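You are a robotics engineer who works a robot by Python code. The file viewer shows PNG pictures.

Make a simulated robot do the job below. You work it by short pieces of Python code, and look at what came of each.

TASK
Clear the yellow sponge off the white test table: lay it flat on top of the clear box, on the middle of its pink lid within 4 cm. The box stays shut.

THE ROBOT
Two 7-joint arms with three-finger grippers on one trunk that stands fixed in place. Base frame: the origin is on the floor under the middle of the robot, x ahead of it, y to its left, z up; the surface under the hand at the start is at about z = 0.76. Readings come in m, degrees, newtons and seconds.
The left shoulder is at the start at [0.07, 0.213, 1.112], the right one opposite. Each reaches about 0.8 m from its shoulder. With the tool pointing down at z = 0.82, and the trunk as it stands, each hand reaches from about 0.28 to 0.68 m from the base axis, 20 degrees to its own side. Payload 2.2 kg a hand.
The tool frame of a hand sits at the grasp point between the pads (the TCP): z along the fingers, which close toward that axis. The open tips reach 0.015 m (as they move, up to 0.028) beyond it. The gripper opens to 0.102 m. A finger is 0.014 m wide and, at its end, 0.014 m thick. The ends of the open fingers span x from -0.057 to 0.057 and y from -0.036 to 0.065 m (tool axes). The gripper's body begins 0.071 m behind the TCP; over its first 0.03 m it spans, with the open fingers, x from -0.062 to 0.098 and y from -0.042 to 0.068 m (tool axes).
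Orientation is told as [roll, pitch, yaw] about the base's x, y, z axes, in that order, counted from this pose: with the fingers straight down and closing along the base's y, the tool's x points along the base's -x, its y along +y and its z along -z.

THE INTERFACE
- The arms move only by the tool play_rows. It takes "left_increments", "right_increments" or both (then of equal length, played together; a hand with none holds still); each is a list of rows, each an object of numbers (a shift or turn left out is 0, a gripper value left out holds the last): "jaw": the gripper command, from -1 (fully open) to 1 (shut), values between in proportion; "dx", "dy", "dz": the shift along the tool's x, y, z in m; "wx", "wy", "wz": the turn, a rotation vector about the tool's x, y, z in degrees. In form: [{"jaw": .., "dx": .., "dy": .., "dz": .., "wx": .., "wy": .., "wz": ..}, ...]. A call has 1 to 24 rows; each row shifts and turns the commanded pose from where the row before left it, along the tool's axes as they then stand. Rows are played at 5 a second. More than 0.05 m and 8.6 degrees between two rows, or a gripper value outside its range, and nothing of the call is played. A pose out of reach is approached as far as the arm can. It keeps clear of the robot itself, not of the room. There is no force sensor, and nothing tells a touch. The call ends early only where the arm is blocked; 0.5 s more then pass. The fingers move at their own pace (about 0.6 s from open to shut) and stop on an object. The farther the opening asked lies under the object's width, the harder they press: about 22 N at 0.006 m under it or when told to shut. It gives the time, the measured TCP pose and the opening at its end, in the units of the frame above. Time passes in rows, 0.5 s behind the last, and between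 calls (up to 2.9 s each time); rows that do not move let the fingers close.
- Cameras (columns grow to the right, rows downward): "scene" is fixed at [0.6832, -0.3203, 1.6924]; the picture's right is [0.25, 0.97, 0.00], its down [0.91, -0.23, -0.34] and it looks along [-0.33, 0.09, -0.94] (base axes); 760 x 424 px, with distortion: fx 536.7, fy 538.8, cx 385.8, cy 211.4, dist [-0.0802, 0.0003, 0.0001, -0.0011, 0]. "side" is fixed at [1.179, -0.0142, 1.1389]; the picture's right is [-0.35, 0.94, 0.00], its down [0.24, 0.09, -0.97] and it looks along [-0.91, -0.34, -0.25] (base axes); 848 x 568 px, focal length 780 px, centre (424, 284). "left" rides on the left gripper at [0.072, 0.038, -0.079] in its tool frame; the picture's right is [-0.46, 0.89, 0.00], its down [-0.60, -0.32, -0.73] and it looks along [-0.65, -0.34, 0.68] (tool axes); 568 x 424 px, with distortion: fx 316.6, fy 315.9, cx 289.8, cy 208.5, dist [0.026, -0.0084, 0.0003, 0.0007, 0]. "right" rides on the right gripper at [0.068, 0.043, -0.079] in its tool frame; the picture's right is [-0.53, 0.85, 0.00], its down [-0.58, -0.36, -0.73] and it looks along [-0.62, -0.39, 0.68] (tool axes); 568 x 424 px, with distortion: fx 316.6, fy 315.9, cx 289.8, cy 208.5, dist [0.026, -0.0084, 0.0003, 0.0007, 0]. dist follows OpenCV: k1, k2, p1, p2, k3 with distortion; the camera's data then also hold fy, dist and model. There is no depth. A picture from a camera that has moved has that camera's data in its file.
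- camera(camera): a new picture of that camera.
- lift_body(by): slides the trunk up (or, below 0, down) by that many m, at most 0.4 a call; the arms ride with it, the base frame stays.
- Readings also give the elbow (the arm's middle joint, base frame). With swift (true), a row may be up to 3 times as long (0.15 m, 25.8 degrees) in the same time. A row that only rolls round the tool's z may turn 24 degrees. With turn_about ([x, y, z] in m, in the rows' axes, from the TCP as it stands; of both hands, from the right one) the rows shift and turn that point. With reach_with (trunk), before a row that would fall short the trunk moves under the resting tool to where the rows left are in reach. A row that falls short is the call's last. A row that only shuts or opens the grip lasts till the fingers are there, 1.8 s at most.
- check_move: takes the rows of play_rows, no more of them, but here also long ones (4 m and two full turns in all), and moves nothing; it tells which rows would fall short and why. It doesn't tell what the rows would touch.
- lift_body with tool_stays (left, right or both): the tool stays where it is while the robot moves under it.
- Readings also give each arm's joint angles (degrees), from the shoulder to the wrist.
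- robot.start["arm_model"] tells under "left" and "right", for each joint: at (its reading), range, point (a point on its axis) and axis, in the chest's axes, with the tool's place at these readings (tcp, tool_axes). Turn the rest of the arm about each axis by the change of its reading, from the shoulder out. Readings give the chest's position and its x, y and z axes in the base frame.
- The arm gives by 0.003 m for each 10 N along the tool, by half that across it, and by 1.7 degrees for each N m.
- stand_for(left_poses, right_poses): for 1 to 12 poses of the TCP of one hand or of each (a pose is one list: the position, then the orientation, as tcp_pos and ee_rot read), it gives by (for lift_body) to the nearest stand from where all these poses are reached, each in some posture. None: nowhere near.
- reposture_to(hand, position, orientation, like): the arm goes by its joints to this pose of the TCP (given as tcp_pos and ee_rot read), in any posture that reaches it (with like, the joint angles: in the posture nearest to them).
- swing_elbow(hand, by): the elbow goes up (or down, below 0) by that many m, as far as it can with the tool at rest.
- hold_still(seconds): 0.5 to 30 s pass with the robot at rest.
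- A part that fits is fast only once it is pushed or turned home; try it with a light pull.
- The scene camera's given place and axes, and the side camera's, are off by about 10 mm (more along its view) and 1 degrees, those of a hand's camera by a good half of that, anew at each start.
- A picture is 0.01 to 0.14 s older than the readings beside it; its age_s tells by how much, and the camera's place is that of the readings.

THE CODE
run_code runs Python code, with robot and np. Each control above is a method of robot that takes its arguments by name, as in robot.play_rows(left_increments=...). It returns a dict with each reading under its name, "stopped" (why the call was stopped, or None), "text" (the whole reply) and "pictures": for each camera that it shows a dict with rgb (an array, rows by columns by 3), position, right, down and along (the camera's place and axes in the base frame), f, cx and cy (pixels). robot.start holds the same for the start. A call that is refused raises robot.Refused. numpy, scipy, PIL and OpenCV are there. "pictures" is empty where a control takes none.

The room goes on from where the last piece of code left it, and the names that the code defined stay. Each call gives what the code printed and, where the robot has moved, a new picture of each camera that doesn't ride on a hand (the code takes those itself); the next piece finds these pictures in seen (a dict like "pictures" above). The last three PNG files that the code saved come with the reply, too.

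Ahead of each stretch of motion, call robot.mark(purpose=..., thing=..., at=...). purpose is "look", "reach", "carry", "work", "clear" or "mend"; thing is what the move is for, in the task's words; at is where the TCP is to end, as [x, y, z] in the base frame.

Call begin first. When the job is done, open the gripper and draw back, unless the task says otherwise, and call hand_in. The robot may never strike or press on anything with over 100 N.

Request:
begin()

```text
The code runs in /workdir/runs/start0.
time: 0.0
left_tcp_pos: [0.4995, -0.0184, 1.1222]
left_ee_rot: [0.0, 0.0, -0.1]
left_finger_gap: 0.1
left_joint angles: [111.3, 1.1, -77.9, 57.0, -78.0, 111.6, -119.5]
left_elbow: [0.3505, 0.1913, 1.2282]
right_tcp_pos: [0.3606, -0.3772, 1.0153]
right_ee_rot: [-0.1, 0.1, -0.2]
right_finger_gap: 0.0995
right_joint angles: [-3.3, 111.4, 12.7, 116.9, 113.0, -88.1, 29.7]
right_elbow: [0.1038, -0.4929, 1.2274]
trunk travel left (down, up): [-0.65, 0.29]
chest position: [-0.0013, -0.0002, 1.1131]
chest axes: [[1.0, 0.0002, 0.0], [-0.0002, 1.0, 0.0], [0.0, 0.0, 1.0]]
at 0 s; pictures: scene, side
```

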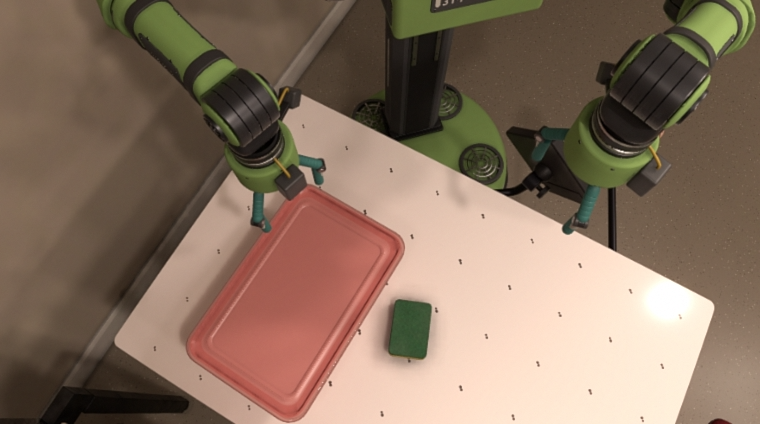

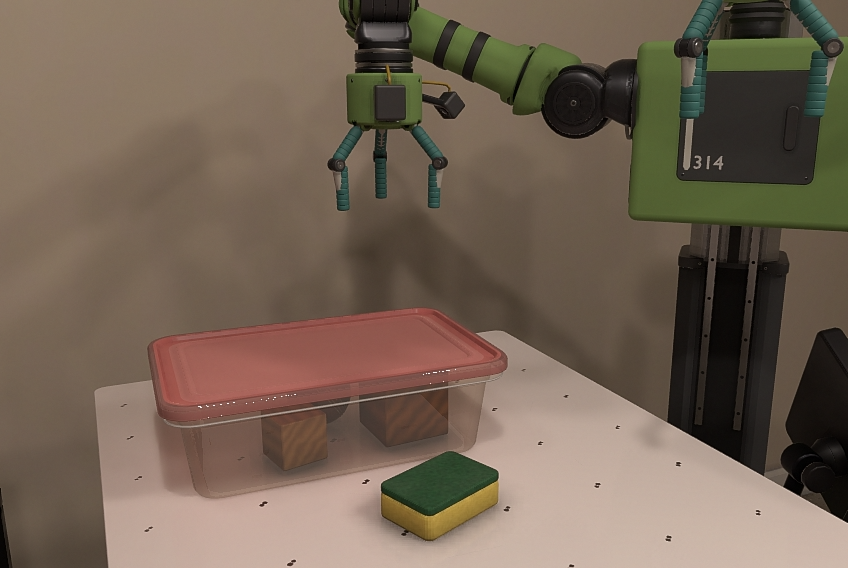

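```python
import cv2, os
from PIL import Image
print(robot.start.keys())
for k,v in robot.start.items():
    if k not in('pictures',): print(k, v)
P={}
for c in ['scene','side','left','right']:
    r=robot.camera(camera=c)
    p=r['pictures'][c]; P[c]=p
    print(c,{k:v for k,v in p.items() if k!='rgb'})
    Image.fromarray(p['rgb']).save(f'{c}0.png')
def crop(img,box,s,name):
    im=Image.fromarray(img).crop(box); im=im.resize((im.width*s,im.height*s),Image.BICUBIC); im.save(name)
print(os.getcwd())
```

```text
dict_keys(['stopped', 'text', 'time', 'left_tcp_pos', 'left_ee_rot', 'left_finger_gap', 'left_joint angles', 'left_elbow', 'right_tcp_pos', 'right_ee_rot', 'right_finger_gap', 'right_joint angles', 'right_elbow', 'trunk travel left (down, up)', 'chest position', 'chest axes', 'pictures', 'arm_model'])
stopped None
text time: 0.0
left_tcp_pos: [0.4995, -0.0184, 1.1222]
left_ee_rot: [0.0, 0.0, -0.1]
left_finger_gap: 0.1
left_joint angles: [111.3, 1.1, -77.9, 57.0, -78.0, 111.6, -119.5]
left_elbow: [0.3505, 0.1913, 1.2282]
right_tcp_pos: [0.3606, -0.3772, 1.0153]
right_ee_rot: [-0.1, 0.1, -0.2]
right_finger_gap: 0.0995
right_joint angles: [-3.3, 111.4, 12.7, 116.9, 113.0, -88.1, 29.7]
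right_elbow: [0.1038, -0.4929, 1.2274]
trunk travel left (down, up): [-0.65, 0.29]
chest position: [-0.0013, -0.0002, 1.1131]
chest axes: [[1.0, 0.0002, 0.0], [-0.0002, 1.0, 0.0], [0.0, 0.0, 1.0]]
time 0.0
left_tcp_pos [0.4995, -0.0184, 1.1222]
left_ee_rot [0.0, 0.0, -0.1]
left_finger_gap 0.1
left_joint angles [111.3, 1.1, -77.9, 57.0, -78.0, 111.6, -119.5]
left_elbow [0.3505, 0.1913, 1.2282]
right_tcp_pos [0.3606, -0.3772, 1.0153]
right_ee_rot [-0.1, 0.1, -0.2]
right_finger_gap 0.0995
right_joint angles [-3.3, 111.4, 12.7, 116.9, 113.0, -88.1, 29.7]
right_elbow [0.1038, -0.4929, 1.2274]
trunk travel left (down, up) [-0.65, 0.29]
chest position [-0.0013, -0.0002, 1.1131]
chest axes [[1.0, 0.0002, 0.0], [-0.0002, 1.0, 0.0], [0.0, 0.0, 1.0]]
arm_model {'left': {'at': [111.27, 1.1, -77.85, 56.98, -77.97, 111.59, -119.49], 'range': [[-66.0, 170.0], [-23.0, 147.0], [-147.0, 147.0], [2.0, 144.0], [-164.0, 164.0], [-115.0, 115.0], [-172.0, 172.0]], 'point': [[0.07, 0.1462, 0.0], [0.07, 0.2133, 0.0], [0.1543, 0.215, 0.0328], [0.3493, 0.191, 0.1152], [0.4135, 0.1347, 0.1535], [0.5003, -0.0185, 0.2232], [0.5003, -0.0185, 0.1682]], 'axis': [[0.0, -1.0, 0.0], [-0.3627, 0.0, 0.9319], [-0.9317, -0.0192, -0.3626], [0.3584, -0.2104, -0.9096], [-0.4584, 0.8091, -0.3678], [0.8701, 0.4928, -0.0003], [0.0003, 0.0, 1.0]], 'slides': [False, False, False, False, False, False, False], 'tcp': [0.5002, -0.0185, 0.0097], 'tool_axes': [[-1.0, -0.0006, 0.0003], [-0.0006, 1.0, 0.0], [-0.0003, 0.0, -1.0]]}, 'right': {'at': [-3.3, 111.4, 12.73, 116.91, 113.04, -88.14, 29.66], 'range': [[-66.0, 170.0], [-23.0, 147.0], [-147.0, 147.0], [2.0, 144.0], [-164.0, 164.0], [-115.0, 115.0], [-172.0, 172.0]], 'point': [[0.07, -0.1462, 0.0], [0.07, -0.2133, 0.0], [0.0719, -0.2975, 0.033], [0.1047, -0.4918, 0.1141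], [0.1955, -0.4707, 0.1225], [0.36, -0.3773, 0.1164], [0.3601, -0.3774, 0.0614]], 'axis': [[0.0, -1.0, 0.0], [-0.9983, 0.0, 0.0575], [0.021, -0.9311, 0.3642], [-0.1677, 0.3559, 0.9194], [0.8694, 0.4931, -0.0323], [0.4934, -0.8698, 0.0011], [0.0006, -0.0009, -1.0]], 'slides': [False, False, False, False, False, False, False], 'tcp': [0.3602, -0.3775, -0.0971], 'tool_axes': [[-1.0, 0.0016, -0.0006], [0.0016, 1.0, -0.0009], [0.0006, -0.0009, -1.0]]}}
scene {'position': array([ 0.6832, -0.3203,  1.6924]), 'right': array([0.2502, 0.9682, 0.    ]), 'down': array([ 0.9092, -0.2349, -0.3438]), 'along': array([-0.3328,  0.086 , -0.9391]), 'f': 536.7, 'cx': 385.8, 'cy': 211.4, 'fy': 538.8, 'dist': array([-0.0802,  0.0003,  0.0001, -0.0011,  0.    ]), 'model': 'radial', 'age_s': 0.031}
side {'position': array([ 1.179 , -0.0142,  1.1389]), 'right': array([-0.3504,  0.9366,  0.    ]), 'down': array([ 0.2374,  0.0888, -0.9673]), 'along': array([-0.906 , -0.339 , -0.2535]), 'f': 780.3, 'cx': 424.0, 'cy': 284.0, 'age_s': 0.049}
left {'position': array([0.4291, 0.0187, 1.1994]), 'right': array([ 4.651e-01,  8.853e-01, -3.000e-04]), 'down': array([ 0.6044, -0.3172,  0.7309]), 'along': array([ 0.6469, -0.3401, -0.6825]), 'f': 316.6, 'cx': 289.8, 'cy': 208.5, 'fy': 315.9, 'dist': array([ 0.026 , -0.0084,  0.0003,  0.0007,  0.    ]), 'model': 'radial', 'age_s': 0.048}
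right {'position': array([ 0.2922, -0.3347,  1.0941]), 'right': array([ 5.358e-01,  8.443e-01, -5.000e-04]), 'down': array([ 0.5755, -0.3647,  0.732 ]), 'along': array([ 0.6179, -0.3926, -0.6813]), 'f': 316.6, 'cx': 289.8, 'cy': 208.5, 'fy': 315.9, 'dist': array([ 0.026 , -0.0084,  0.0003,  0.0007,  0.    ]), 'model': 'radial', 'age_s': 0.023}
/workdir/runs/start0
at 0 s; pictures: side0.png, left0.png, right0.png
```

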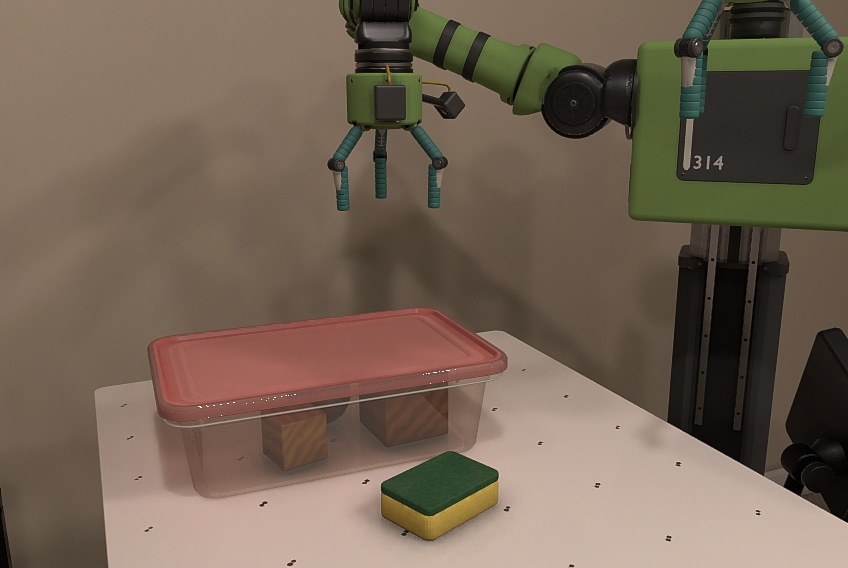

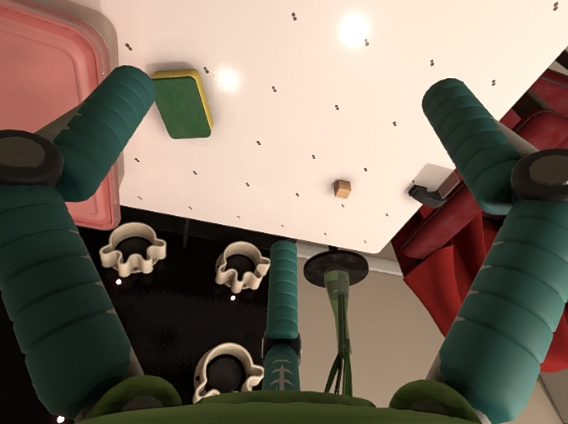

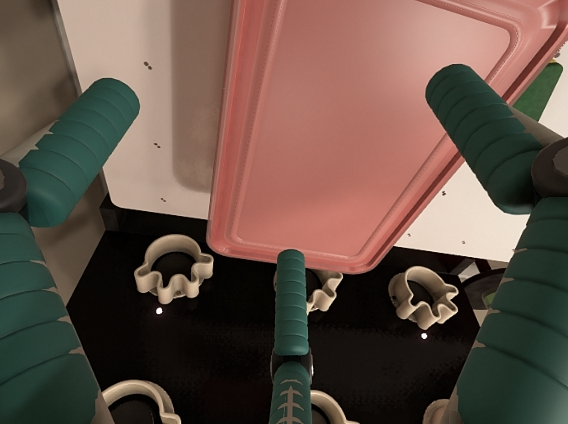

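```python
crop(P['scene']['rgb'],(370,280,450,380),9,'a.png')
crop(P['side']['rgb'],(360,435,520,555),6,'b.png')
crop(P['left']['rgb'],(130,50,240,160),8,'c.png')
```

```text
at 0 s; pictures: a.png, b.png, c.png
```

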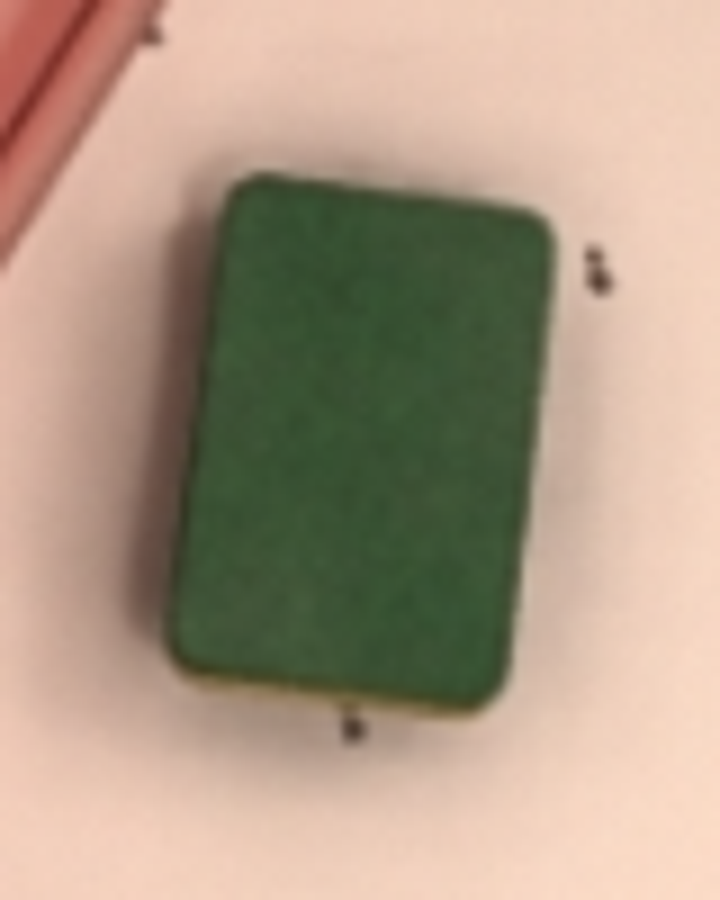

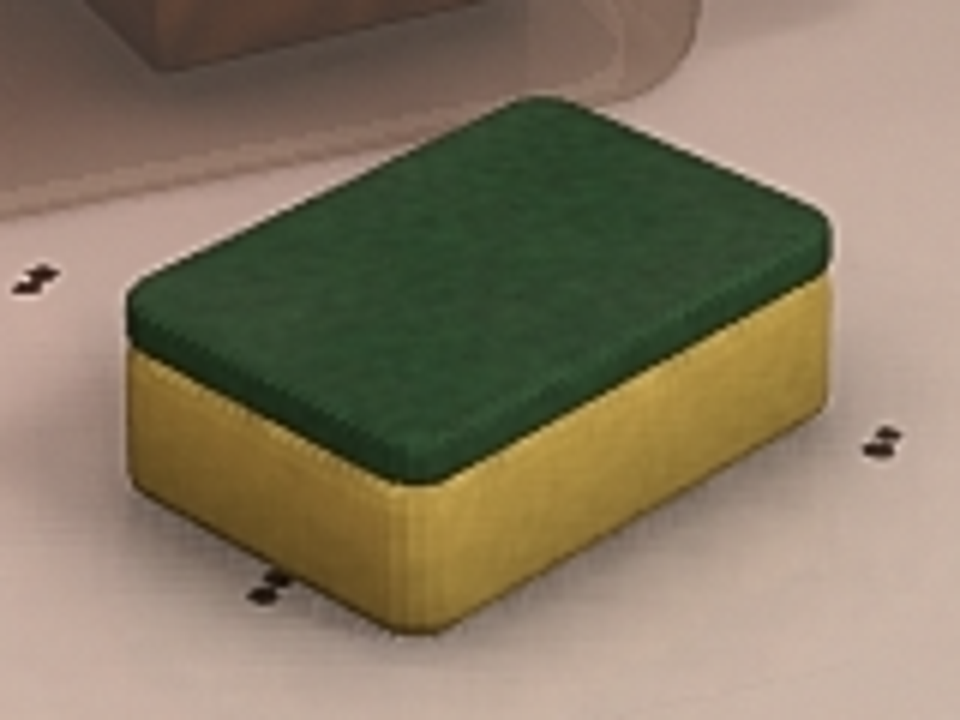

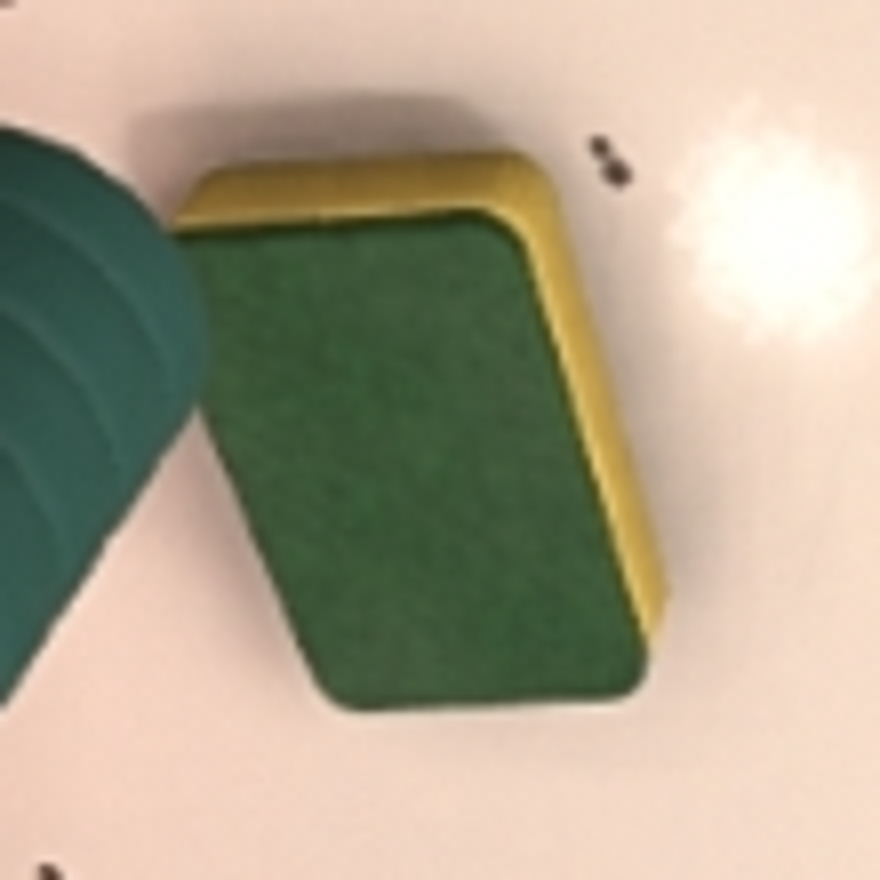

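```python
def ray(p,uv):
    K=np.array([[p['f'],0,p['cx']],[0,p.get('fy',p['f']),p['cy']],[0,0,1.]])
    d=np.array(p.get('dist',np.zeros(5)),float)
    n=cv2.undistortPoints(np.array([[uv]],float),K,d)[0,0]
    v=n[0]*np.array(p['right'])+n[1]*np.array(p['down'])+np.array(p['along'])
    return np.array(p['position'],float), v/np.linalg.norm(v)
def onz(p,uv,z):
    o,v=ray(p,uv); return o+v*(z-o[2])/v[2]
def tri(obs):
    A=np.zeros((3,3));b=np.zeros(3);R=[]
    for p,uv in obs:
        o,v=ray(p,uv);M=np.eye(3)-np.outer(v,v);A+=M;b+=M@o;R.append((o,M))
    x=np.linalg.solve(A,b)
    return x,[float(np.linalg.norm(M@(x-o))) for o,M in R]
def proj(p,X):
    X=np.atleast_2d(X)-np.array(p['position'])
    c=np.stack([X@p['right'],X@p['down'],X@p['along']],1)
    x,y=c[:,0]/c[:,2],c[:,1]/c[:,2]
    k1,k2,p1,p2,k3=p.get('dist',np.zeros(5))
    r2=x*x+y*y; f=1+k1*r2+k2*r2**2+k3*r2**3
    xd=x*f+2*p1*x*y+p2*(r2+2*x*x); yd=y*f+p1*(r2+2*y*y)+2*p2*x*y
    return np.stack([p['f']*xd+p['cx'],p.get('fy',p['f'])*yd+p['cy']],1)
np.set_printoptions(precision=4,suppress=True)
S=lambda x,y:(370+x/9-.5,280+y/9-.5)
D=lambda x,y:(360+x/6-.5,435+y/6-.5)
L=lambda x,y:(130+x/8-.5,50+y/8-.5)
# dot by sponge
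print('dot',tri([(P['scene'],S(598,271)),(P['side'],D(882,442)),(P['left'],L(609,162))]))
print('dot',tri([(P['scene'],S(598,271)),(P['side'],D(882,442))]))
print('dot',tri([(P['scene'],S(598,271)),(P['left'],L(609,162))]))
cs={'near-left(+y)':[S(560,212),D(860,215),L(518,203)],'far +y':[S(503,712),D(415,465),L(662,698)],'far -y':[S(162,668),D(100,292),L(338,716)],'near -y':[S(228,168),D(541,83),None]}
for k,v in cs.items():
    o=[(P[c],u) for c,u in zip(['scene','side','left'],v) if u]
    print(k,tri(o),[onz(p,u,0.79) for p,u in o])
# detect dots
from scipy import ndimage as ndi
def dots(p,thr=25):
    g=p['rgb'].astype(float).mean(2)
    bg=ndi.median_filter(g,15)
    m=(bg-g>thr)&(bg>130)
    m2=ndi.binary_dilation(m,iterations=1)
    lab,n=ndi.label(m2); out=[]
    for i,s in enumerate(ndi.find_objects(lab)):
        h=s[0].stop-s[0].start;w=s[1].stop-s[1].start
        if h>15 or w>15: continue
        W=np.clip((bg-g),0,None)*(lab==i+1)
        cy,cx=ndi.center_of_mass(W)
        X=onz(p,(cx,cy),0.76)
        out.append((cx,cy,X[0],X[1]))
    return np.array(out)
DT={c:dots(P[c]) for c in P}
for c in DT: print(c);print(DT[c])
```

```text
8254   0.5505  -0.1957]
 [559.3587 314.1015   0.6133   0.0115]
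 [679.7763 316.4357   0.6751   0.2216]
 [363.9028 316.9676   0.531   -0.3201]
 [359.0156 325.0365   0.5423  -0.3315]
 [358.9045 331.3906   0.5528  -0.3342]
 [485.9753 335.9524   0.6155  -0.125 ]
 [352.8075 334.9531   0.5561  -0.3458]
 [328.1715 336.1168   0.5475  -0.3871]
 [609.9561 339.4324   0.6781   0.0828]
 [350.9245 338.033    0.5603  -0.3501]
 [347.0231 344.5578   0.5694  -0.3591]
 [154.3875 348.1114   0.4951  -0.6835]
 [423.2076 356.2693   0.6207  -0.2386]
 [317.0996 354.0285   0.5722  -0.4119]
 [340.6199 355.0978   0.5838  -0.3736]
 [390.2382 353.9899   0.6029  -0.2917]
 [189.5974 356.966    0.5244  -0.6253]
 [314.07   358.9833   0.5789  -0.4186]
 [408.7531 360.5373   0.6213  -0.2641]
 [337.0325 361.0163   0.5918  -0.3817]
 [537.5747 363.352    0.6823  -0.0537]
 [310.6116 364.1248   0.5858  -0.4261]
 [661.7797 365.8128   0.7448   0.1551]
 [334.602  365.0606   0.5972  -0.3871]
 [305.4958 372.6686   0.5974  -0.4374]
 [329.0753 373.6715   0.6087  -0.3993]
 [199.9986 377.0595   0.5616  -0.6127]
 [300.3094 380.9104   0.6083  -0.4486]
 [329.8737 383.1677   0.624   -0.4013]
 [324.0634 381.9659   0.6197  -0.4103]
 [321.8553 385.0383   0.6237  -0.415 ]
 [460.3459 387.7552   0.686   -0.1925]
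 [295.7086 388.0619   0.6178  -0.4584]
 [589.7886 391.2363   0.7493   0.0173]
 [317.5761 392.5432   0.6337  -0.4245]
 [239.2078 391.7662   0.6009  -0.5517]
 [246.6611 396.9046   0.612   -0.5409]
 [313.917  398.0349   0.6407  -0.4323]
 [311.5039 401.9479   0.6458  -0.4375]
 [257.1057 403.9699   0.6272  -0.5259]
 [248.6091 406.9821   0.6286  -0.5406]
 [381.5435 413.5497   0.6922  -0.3297]
 [512.7324 416.8367   0.7529  -0.122 ]
 [641.7709 418.5053   0.8151   0.0877]
 [712.8947 420.8258   0.8546   0.2069]
 [230.7706 421.9559   0.6448  -0.5736]
 [675.6673 421.7262   0.8367   0.1426]
 [727.03   422.0776   0.864    0.2306]]
side
[[504.3488 354.4561   0.1556  -0.2749]
 [505.5181 366.8666   0.2032  -0.2607]
 [523.1243 369.543    0.2047  -0.2358]
 [493.9744 379.5734   0.2538  -0.2629]
 [565.6447 395.8311   0.275   -0.1652]
 [123.3452 404.9086   0.4894  -0.6587]
 [493.987  408.8874   0.3444  -0.2376]
 [617.1656 426.8906   0.3438  -0.0942]
 [129.8734 437.2406   0.5576  -0.5906]
 [474.0563 442.2872   0.4373  -0.234 ]
 [539.7718 442.8366   0.4137  -0.1673]
 [470.3377 447.4346   0.4504  -0.2342]
 [677.8989 463.598    0.4108  -0.0252]
 [496.0457 472.7531   0.4943  -0.1938]
 [138.1768 477.5444   0.6271  -0.521 ]
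 [365.4534 481.262    0.5554  -0.3085]
 [382.8319 482.9152   0.5524  -0.2913]
 [596.9464 484.7494   0.4831  -0.0961]
 [201.     494.8875   0.6332  -0.4429]
 [262.9113 503.5151   0.6262  -0.3799]
 [496.8827 500.9136   0.546   -0.1787]
 [506.6251 508.5336   0.5558  -0.1669]
 [757.6261 512.2347   0.4823   0.0476]
 [846.0361 521.0606   0.4706   0.1205]
 [148.0558 528.8863   0.6977  -0.4511]
 [668.098  538.0595   0.5536  -0.0256]
 [290.9953 562.6237   0.6972  -0.3096]
 [570.9573 565.489    0.6215  -0.0963]]
left
[[555.2574   5.8981   0.6785   0.2445]
 [293.6393  16.0973   0.5413  -0.0352]
 [366.2754  42.4041   0.612    0.0342]
 [128.1263  46.3128   0.4726  -0.2426]
 [564.6721  49.428    0.7421   0.259 ]
 [431.6309  62.6108   0.6782   0.1041]
 [555.4975  59.3401   0.7513   0.2495]
 [ 73.8128  66.477    0.4573  -0.3287]
 [123.2808  65.189    0.4868  -0.2678]
 [128.6836  65.2949   0.4902  -0.2614]
 [135.4271  67.1384   0.4962  -0.2552]
 [205.8769  69.9184   0.5434  -0.1723]
 [194.2572  70.1544   0.5363  -0.1867]
 [546.4348  69.3797   0.7612   0.2397]
 [ 75.1767  74.0221   0.4649  -0.3364]
 [493.1605  82.347    0.7473   0.1754]
 [ 76.1132  79.9937   0.471   -0.3429]
 [194.7861  81.1857   0.5488  -0.1963]
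 [ 77.1292  86.4755   0.4779  -0.3502]
 [273.703   88.7426   0.6101  -0.1028]
 [477.      98.1546   0.7626   0.1536]
 [481.7628 103.9295   0.7759   0.159 ]
 [336.4695 106.9256   0.679   -0.0332]
 [394.138  123.2667   0.7476   0.0364]
 [207.6663 134.2264   0.6271  -0.236 ]
 [171.8004 136.1605   0.6031  -0.29  ]
 [258.1999 142.4684   0.6787  -0.1719]
 [443.9583 147.2153   0.8321   0.0982]
 [313.1012 156.3867   0.7473  -0.1032]
 [136.5234 159.5433   0.6113  -0.3779]
 [426.4714 164.4633   0.8566   0.0657]
 [365.1037 169.0825   0.8165  -0.0327]
 [194.4987 172.3901   0.6805  -0.3083]
 [123.0412 174.0481   0.6239  -0.4252]
 [247.138  184.1199   0.7488  -0.2399]
 [116.9741 188.0065   0.6432  -0.4632]
 [296.8701 194.2965   0.8161  -0.1693]
 [117.7354 196.6164   0.66    -0.4807]
 [139.301  197.4095   0.6809  -0.4455]
 [ 84.8206 199.799    0.6365  -0.5444]
 [342.3794 205.2605   0.8862  -0.1023]
 [189.7618 207.4071   0.7486  -0.3779]
 [386.4312 214.4547   0.9545  -0.0317]
 [238.0815 216.4966   0.8171  -0.3074]
 [281.9664 225.4176   0.8852  -0.2401]
 [324.8295 233.5536   0.954   -0.1694]
 [364.7253 241.2603   1.0222  -0.0999]
 [158.0436 244.6181   0.8125  -0.5264]
 [329.8453 245.5028   1.0005  -0.1766]
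 [106.9641 251.5197   0.7768  -0.6519]
 [146.649  257.5874   0.8389  -0.5891]
 [154.1171 259.2689   0.8526  -0.5786]
 [124.741  260.2116   0.8222  -0.6445]
 [139.2989 263.9587   0.8508  -0.6261]
 [132.6466 268.4178   0.8577  -0.6565]
 [256.9988 274.0776   1.0283  -0.393 ]
 [240.7138 279.0179   1.0291  -0.4446]
 [248.928  281.518    1.0503  -0.4323]
 [243.3351 284.4189   1.0561  -0.4543]
 [350.8108 351.7838   1.6836  -0.3716]
 [330.398  370.3901   1.8628  -0.5315]
 [408.25   382.2708   2.1999  -0.267 ]
 [398.4623 389.0195   2.2991  -0.3385]
 [394.3368 393.4021   2.3749  -0.379 ]
 [369.7104 401.2557   2.4836  -0.5473]
 [509.9573 418.5538   3.3361   0.1407]]
right
[[421.8942   0.9191   0.4265  -0.2793]
 [497.3529  12.       0.4728  -0.2238]
 [515.9555  30.3644   0.4994  -0.211 ]
 [516.9576  33.5576   0.5031  -0.2104]
 [515.8028  42.3052   0.5114  -0.2121]
 [544.849   42.8101   0.5272  -0.1885]
 [541.3204  47.2873   0.5301  -0.1915]
 [536.8149  52.8908   0.5339  -0.1955]
 [533.2868  57.3279   0.5369  -0.1987]
 [147.2514  65.0528   0.3316  -0.5349]
 [529.3117  62.2842   0.5404  -0.2024]
 [560.5816  67.0095   0.5632  -0.1759]
 [452.2786  64.0866   0.4998  -0.2684]
 [466.7997  66.0174   0.51    -0.2563]
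 [443.5637  67.2075   0.4983  -0.2767]
 [524.408   68.2577   0.5446  -0.207 ]
 [435.1898  73.3078   0.5001  -0.2855]
 [520.3479  73.4146   0.5484  -0.211 ]
 [512.2405  83.4652   0.5561  -0.2192]
 [ 97.4726  80.2172   0.3142  -0.593 ]
 [111.9346  78.1322   0.3209  -0.5779]
 [115.7463  79.1563   0.3237  -0.5754]
 [428.1294  82.6376   0.5064  -0.2944]
 [119.4889  80.5235   0.3268  -0.5734]
 [126.5989  85.1084   0.334   -0.5713]
 [132.941   91.118    0.3421  -0.5713]
 [425.2076  94.1092   0.518   -0.3005]
 [137.2459  98.146    0.35    -0.5742]
 [426.1186  99.7486   0.5253  -0.3014]
 [138.9214 105.965    0.3572  -0.5805]
 [427.1813 102.4333   0.5293  -0.3013]
 [137.0657 114.1403   0.3629  -0.591 ]
 [156.639  144.9598   0.4045  -0.6064]
 [471.5823 170.2911   0.6629  -0.2775]
 [478.1521 179.7097   0.6861  -0.273 ]
 [481.2449 185.       0.6993  -0.2711]
 [483.2786 187.6276   0.7064  -0.2695]
 [443.3447 192.9712   0.6871  -0.3198]
 [488.1637 195.1053   0.7265  -0.266 ]
 [162.7889 199.4703   0.4765  -0.6773]
 [428.7079 201.6881   0.6944  -0.3425]
 [209.379  207.2229   0.5264  -0.6303]
 [424.6849 206.6895   0.7023  -0.3506]
 [419.9444 211.7778   0.7101  -0.36  ]
 [511.6846 213.6366   0.7899  -0.2418]
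 [414.2922 218.2338   0.7207  -0.3719]
 [526.0872 223.4072   0.8283  -0.2252]
 [409.7278 223.7167   0.7303  -0.3821]
 [522.4256 231.4607   0.8485  -0.2319]
 [402.78   231.7267   0.7447  -0.3981]
 [408.6698 234.4695   0.7573  -0.3921]
 [398.7582 236.6923   0.7544  -0.4082]
 [463.1513 242.0257   0.8279  -0.3195]
 [287.2464 249.1561   0.6835  -0.5887]
 [293.227  249.1976   0.6893  -0.5797]
 [513.2136 249.5031   0.8975  -0.25  ]
 [299.1737 251.6498   0.7015  -0.5746]
 [205.0223 261.6229   0.634   -0.7412]
 [165.1287 285.9469   0.6567  -0.8749]
 [174.265  293.1389   0.6887  -0.8824]
 [319.8995 299.4881   0.8837  -0.6307]
 [436.019  313.7925   1.0928  -0.4309]]
at 0 s; pictures: none, as the robot has not moved
```

```python
print('dot',tri([(P['scene'],S(598,271)),(P['side'],D(882,442)),(P['left'],L(609,162))]))
for k,v in cs.items():
    o=[(P[c],u) for c,u in zip(['scene','side','left'],v) if u]
    print(k,tri(o),[onz(p,u,0.79) for p,u in o])
# dots picked by hand from the list
sc=[(303,126),(346,148),(391,170),(437,193),(483,216),(532,241),(581,265),(630,291),(680,316),(412,236),(460,261),(509,288),(559,314),(610,339),(662,366),(436,310),(486,336),(538,363),(590,391),(642,418),(460,388),(513,417),(382,413),(330,383),(359,331),(218,251),(187,299),(154,348),(200,377),(249,407)]
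def snap(c,uv):
    d=np.linalg.norm(DT[c][:,:2]-uv,axis=1);i=d.argmin();return DT[c][i] if d[i]<2.5 else None
sc=[snap('scene',u) for u in sc]; sc=np.array([s for s in sc if s is not None]); print(sc)
```

```text
dot (array([ 0.5451, -0.1808,  0.7481]), [0.01354336184133975, 0.011483630625363908, 0.003258384097343783])
near-left(+y) (array([ 0.536 , -0.1874,  0.7795]), [0.015232850570726217, 0.011825208765320786, 0.005238102796229797]) [array([ 0.542 , -0.2036,  0.79  ]), array([ 0.5419, -0.1749,  0.79  ]), array([ 0.5337, -0.1767,  0.79  ])]
far +y (array([ 0.6242, -0.2264,  0.779 ]), [0.011573657012790861, 0.008784706908064072, 0.004720258576922816]) [array([ 0.6272, -0.2388,  0.79  ]), array([ 0.6332, -0.2143,  0.79  ]), array([ 0.6204, -0.2153,  0.79  ])]
far -y (array([ 0.5991, -0.2858,  0.7804]), [0.011486364624688624, 0.008714627059243224, 0.005300234076963457]) [array([ 0.604 , -0.2969,  0.79  ]), array([ 0.6045, -0.2748,  0.79  ]), array([ 0.5951, -0.2726,  0.79  ])]
near -y (array([ 0.512 , -0.2498,  0.7833]), [0.012495849743372449, 0.012495849743372398]) [array([ 0.5182, -0.2618,  0.79  ]), array([ 0.517 , -0.2351,  0.79  ])]
[[302.8838 125.7916   0.1385  -0.3484]
 [346.1348 147.5528   0.2066  -0.2765]
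 [390.7105 169.962    0.2741  -0.2049]
 [436.9257 192.641    0.3406  -0.1327]
 [482.5632 215.6578   0.4057  -0.0636]
 [531.7556 240.5086   0.4741   0.0091]
 [579.5907 265.0147   0.5399   0.0785]
 [630.1021 290.6838   0.6079   0.151 ]
 [679.7763 316.4357   0.6751   0.2216]
 [411.5917 236.1939   0.4109  -0.2014]
 [459.9114 261.0973   0.4776  -0.1298]
 [509.1953 287.007    0.5449  -0.0589]
 [559.3587 314.1015   0.6133   0.0115]
 [609.9561 339.4324   0.6781   0.0828]
 [661.7797 365.8128   0.7448   0.1551]
 [436.     309.8254   0.5505  -0.1957]
 [485.9753 335.9524   0.6155  -0.125 ]
 [537.5747 363.352    0.6823  -0.0537]
 [589.7886 391.2363   0.7493   0.0173]
 [641.7709 418.5053   0.8151   0.0877]
 [460.3459 387.7552   0.686   -0.1925]
 [512.7324 416.8367   0.7529  -0.122 ]
 [381.5435 413.5497   0.6922  -0.3297]
 [329.8737 383.1677   0.624   -0.4013]
 [358.9045 331.3906   0.5528  -0.3342]
 [218.1061 250.9492   0.3504  -0.5486]
 [186.687  298.7617   0.4233  -0.6164]
 [154.3875 348.1114   0.4951  -0.6835]
 [199.9986 377.0595   0.5616  -0.6127]
 [248.6091 406.9821   0.6286  -0.5406]]
at 0 s; pictures: none, as the robot has not moved
```

```python
from scipy.spatial.transform import Rotation as Rot
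R0=np.diag([-1.,1,-1])
def Rof(e): return Rot.from_euler('xyz',e,degrees=True).as_matrix()@R0
st=robot.start
def tips(pos,e,R=0.058,z=0.008):
    return np.array([np.array(pos)+Rof(e)@np.array([R*np.cos(a),R*np.sin(a),z]) for a in np.radians([90,210,330])])
TL=tips(st['left_tcp_pos'],st['left_ee_rot']);TR=tips(st['right_tcp_pos'],st['right_ee_rot'])
def overlay(p,X,box,s,name,lines=None):
    im=Image.fromarray(p['rgb']).crop(box); im=np.array(im.resize((im.width*s,im.height*s),Image.BICUBIC))
    for u in proj(p,X):
        q=((u+0.5-np.array(box[:2]))*s).astype(int); cv2.circle(im,tuple(int(t) for t in q),3,(255,255,0),-1)
    if lines is not None:
        for Ln in lines:
            q=((proj(p,Ln)+0.5-np.array(box[:2]))*s).astype(np.int32); cv2.polylines(im,[q],False,(0,255,255),1)
    if name: Image.fromarray(im).save(name)
    return im
a=overlay(P['scene'],TR,(230,140,350,250),7,None); b=overlay(P['scene'],TL,(510,130,630,240),7,None)
Image.fromarray(np.hstack([a,b])).save('a.png')
a=overlay(P['side'],TR,(315,130,465,230),5,None); b=overlay(P['side'],TL,(670,30,848,130),5,None)
Image.fromarray(np.hstack([a,b])).save('b.png')
a=overlay(P['left'],TL,(0,0,568,424),1,None); b=overlay(P['right'],TR,(0,0,568,424),1,None)
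Image.fromarray(np.hstack([a,b])).save('c.png')
for c in P: print(c,proj(P[c],TL),proj(P[c],TR))
```

```text
scene [[636.271  167.5985]
 [585.9326 222.9975]
 [555.3964 146.7776]] [[328.948  169.9593]
 [274.203  217.3367]
 [261.8402 152.5239]]
side [[796.9179 112.5452]
 [675.3814 113.4385]
 [682.3519 108.895 ]] [[424.9108 200.5266]
 [335.2228 202.671 ]
 [372.7671 190.787 ]]
left [[459.4619 121.8458]
 [284.8363 271.4905]
 [122.7162 109.3458]] [[-230.4418   91.6188]
 [-178.5611  188.3925]
 [-344.5592   95.1523]]
right [[1021862.8314   -5584.732 ]
 [-581508.1314  -88507.4386]
 [ 429133.6686     570.9273]] [[456.6801 109.124 ]
 [295.763  269.1478]
 [125.8915 120.9834]]
at 0 s; pictures: a.png, b.png, c.png
```

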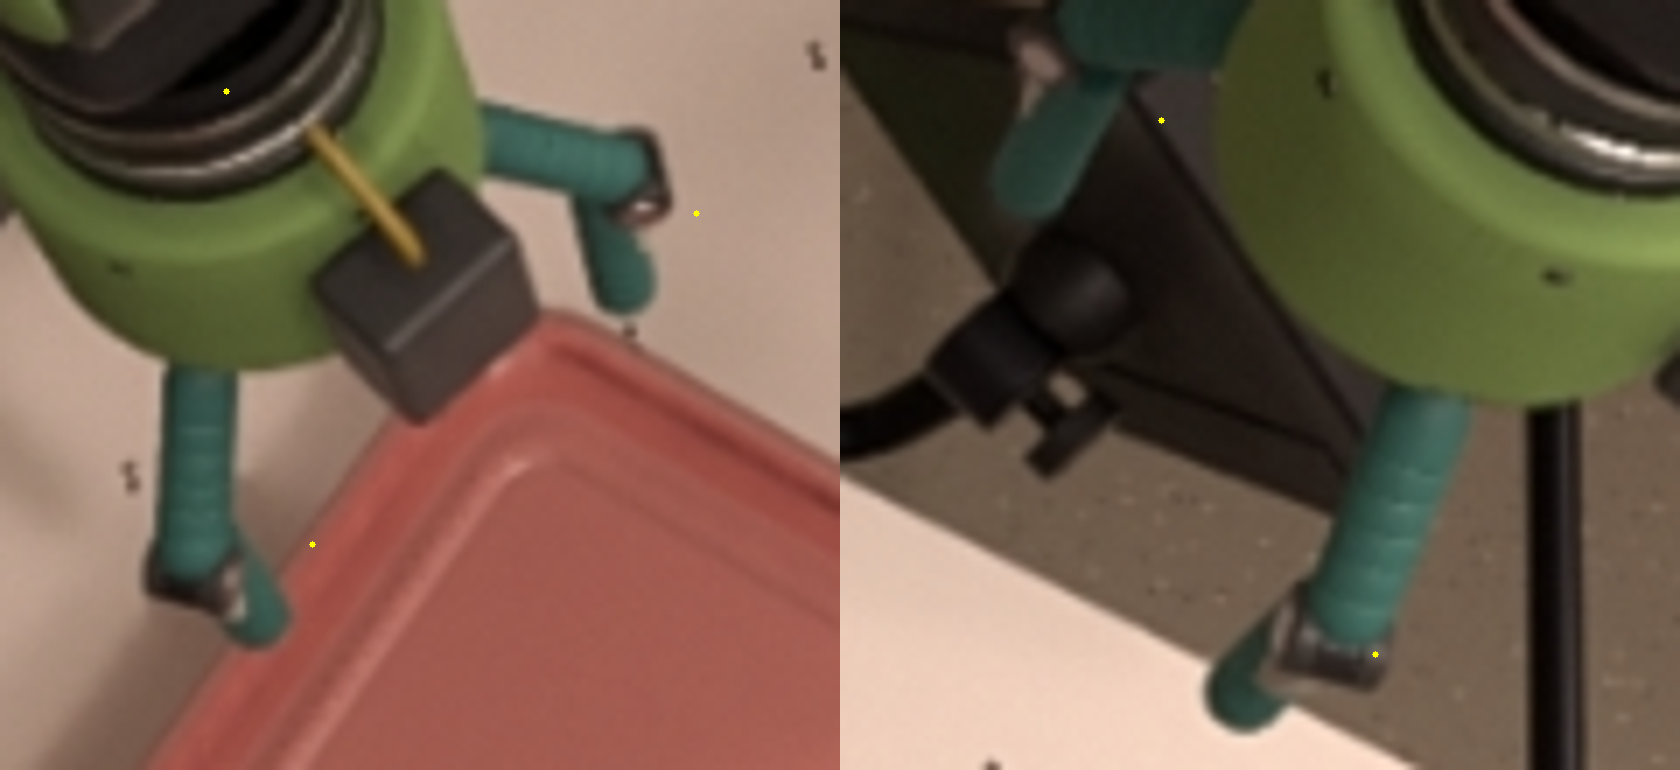

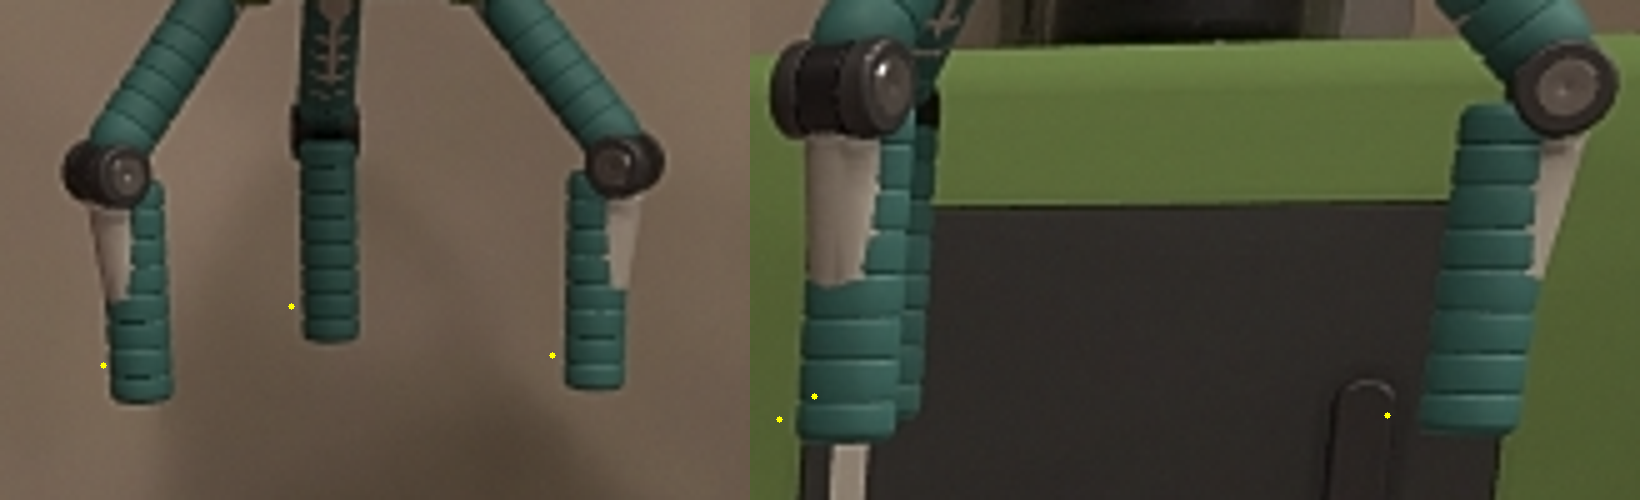

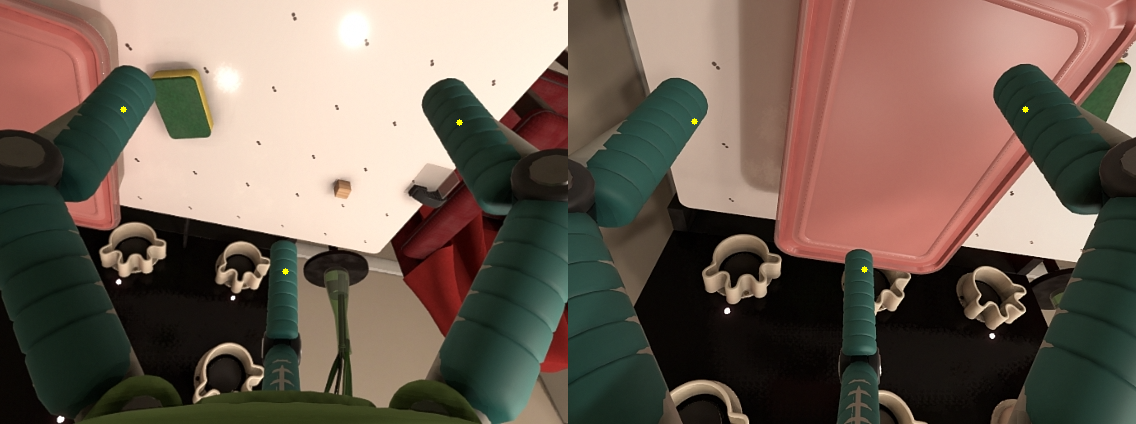

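```python
from scipy.optimize import least_squares
TL=tips(st['left_tcp_pos'],st['left_ee_rot'],z=0.015);TR=tips(st['right_tcp_pos'],st['right_ee_rot'],z=0.015)
def c_(x,y,s,o): return (o[0]+x/s-.5,o[1]+y/s-.5)
known=[('scene',TR[0],c_(625,285,7,(230,140))),('scene',TR[1],c_(258,617,7,(230,140))),
('scene',TL[1],c_(405,692,7,(510,130))),('scene',TL[2],c_(190,182,7,(510,130))),
('side',TR[0],c_(594,385,5,(315,130))),('side',TR[1],c_(142,397,5,(315,130))),('side',TR[2],c_(331,338,5,(315,130))),
('side',TL[0],c_(718,429,5,(670,30))),('side',TL[1],c_(96,437,5,(670,30))),('side',TL[2],c_(130,412,5,(670,30)))]
pick={'scene':[tuple(s[:2]) for s in sc],
'side':[(523.1,369.5),(565.6,395.8),(123.3,404.9),(494,408.9),(617.2,426.9),(129.9,437.2),(539.8,442.8),(677.9,463.6),(138.2,477.5),(365.5,481.3),(596.9,484.7),(262.9,503.5),(506.6,508.5),(757.6,512.2),(148.1,528.9),(668.1,538.1),(291,562.6)],
'left':[(555.3,5.9),(293.6,16.1),(366.3,42.4),(128.1,46.3),(431.6,62.6),(205.9,69.9),(493.2,82.3),(273.7,88.7),(336.5,106.9),(394.1,123.3),(258.2,142.5),(313.1,156.4),(136.5,159.5),(365.1,169.1),(194.5,172.4),(247.1,184.1),(296.9,194.3),(139.3,197.4),(342.4,205.3),(189.8,207.4),(238.1,216.5),(282,225.4),(324.8,233.6)],
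'right':[(147.3,65.1),(156.6,145),(162.8,199.5),(443.3,193),(463.2,242),(511.7,213.6)]}
# grid indices
o0=np.array([0.545,-0.178]);e1=np.array([0.068,0.070]);e2=np.array([0.070,-0.068])
Minv=np.linalg.inv(np.stack([e1,e2],1))
obs=[]
for c in pick:
    for u in pick[c]:
        X=onz(P[c],u,0.76)[:2]; g=Minv@(X-o0); obs.append((c,np.round(g),np.array(u)))
        if np.abs(g-np.round(g)).max()>0.3: print('amb',c,u,g)
cams=['scene','side','left','right']
def adj(p,d):
    q=dict(p);Rr=Rot.from_rotvec(d[3:]).as_matrix()
    q['position']=np.array(p['position'])+d[:3]
    for k in('right','down','along'): q[k]=Rr@np.array(p[k])
    return q
def res(x):
    Q={c:adj(P[c],x[6*i:6*i+6]) for i,c in enumerate(cams)}
    ox,oy,z,a,s1,s2=x[24:30]
    r=[]
    for c,g,u in obs:
        X=np.array([ox+g[0]*s1*np.cos(a)+g[1]*s2*np.sin(a),oy+g[0]*s1*np.sin(a)-g[1]*s2*np.cos(a),z])
        r+=list((proj(Q[c],X)[0]-u)/0.5)
    for c,X,u in known: r+=list((proj(Q[c],X)[0]-u)/0.8)
    for i,c in enumerate(cams):
        k=1 if i<2 else 0.55
        r+=list(x[6*i:6*i+3]/(0.008*k))+list(x[6*i+3:6*i+6]/np.radians(0.8*k))
    return np.array(r)
x0=np.r_[np.zeros(24),0.545,-0.178,0.76,np.radians(46),0.0975,0.0975]
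sol=least_squares(res,x0,loss='soft_l1',x_scale=0.01)
x=sol.x;print(x[24:],np.degrees(x[27]))
for i,c in enumerate(cams): print(c,x[6*i:6*i+3],np.degrees(x[6*i+3:6*i+6]))
r=res(x);print('dots rms px',np.sqrt(np.mean(r[:2*len(obs)]**2))*.5,np.abs(r[:2*len(obs)]).max()*.5,'tips',r[2*len(obs):2*len(obs)+20]*.8)
Q={c:adj(P[c],x[6*i:6*i+6]) for i,c in enumerate(cams)}
for k,v in cs.items():
    o=[(Q[c],u) for c,u in zip(['scene','side','left'],v) if u]
    print(k,tri(o))
crop(P['scene']['rgb'],(170,170,420,424),4,'a.png')
crop(P['side']['rgb'],(130,290,530,510),4,'b.png')
```

```text
[ 0.5476 -0.1785  0.7583  0.7944  0.0999  0.1   ] 45.51733216167696
scene [0.0015 0.0043 0.0174] [ 0.4622  0.1638 -1.2923]
side [-0.0111 -0.0026 -0.0087] [-0.3631  0.3114  0.6765]
left [0.0006 0.0018 0.0054] [-0.4414 -0.3355  0.1059]
right [ 0.0058 -0.0005 -0.0056] [-0.0282 -0.0927  0.2241]
dots rms px 1.0959827632334533 10.298379694680165 tips [ 0.2412  0.2588  0.2166  0.0299 -0.3417 -0.0304  0.1448 -0.3114 -0.0266
 -0.1814 -0.3444 -0.2154 -0.0239 -0.5026  0.3821  0.2013 -0.074  -0.0803
 -0.1672  0.496 ]
near-left(+y) (array([ 0.5397, -0.1845,  0.789 ]), [0.0016508241802158092, 0.0015437763161611686, 0.0022251066584742145])
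far +y (array([ 0.6277, -0.2232,  0.7885]), [0.0011162996836822233, 0.00047488343485441664, 0.0014296848344280118])
far -y (array([ 0.6022, -0.2821,  0.7897]), [0.0007075942608669732, 0.0011701233318938736, 0.0017245085411757522])
near -y (array([ 0.5153, -0.2449,  0.7908]), [0.00017971861079235573, 0.00017971861079240628])
at 0 s; pictures: a.png, b.png
```

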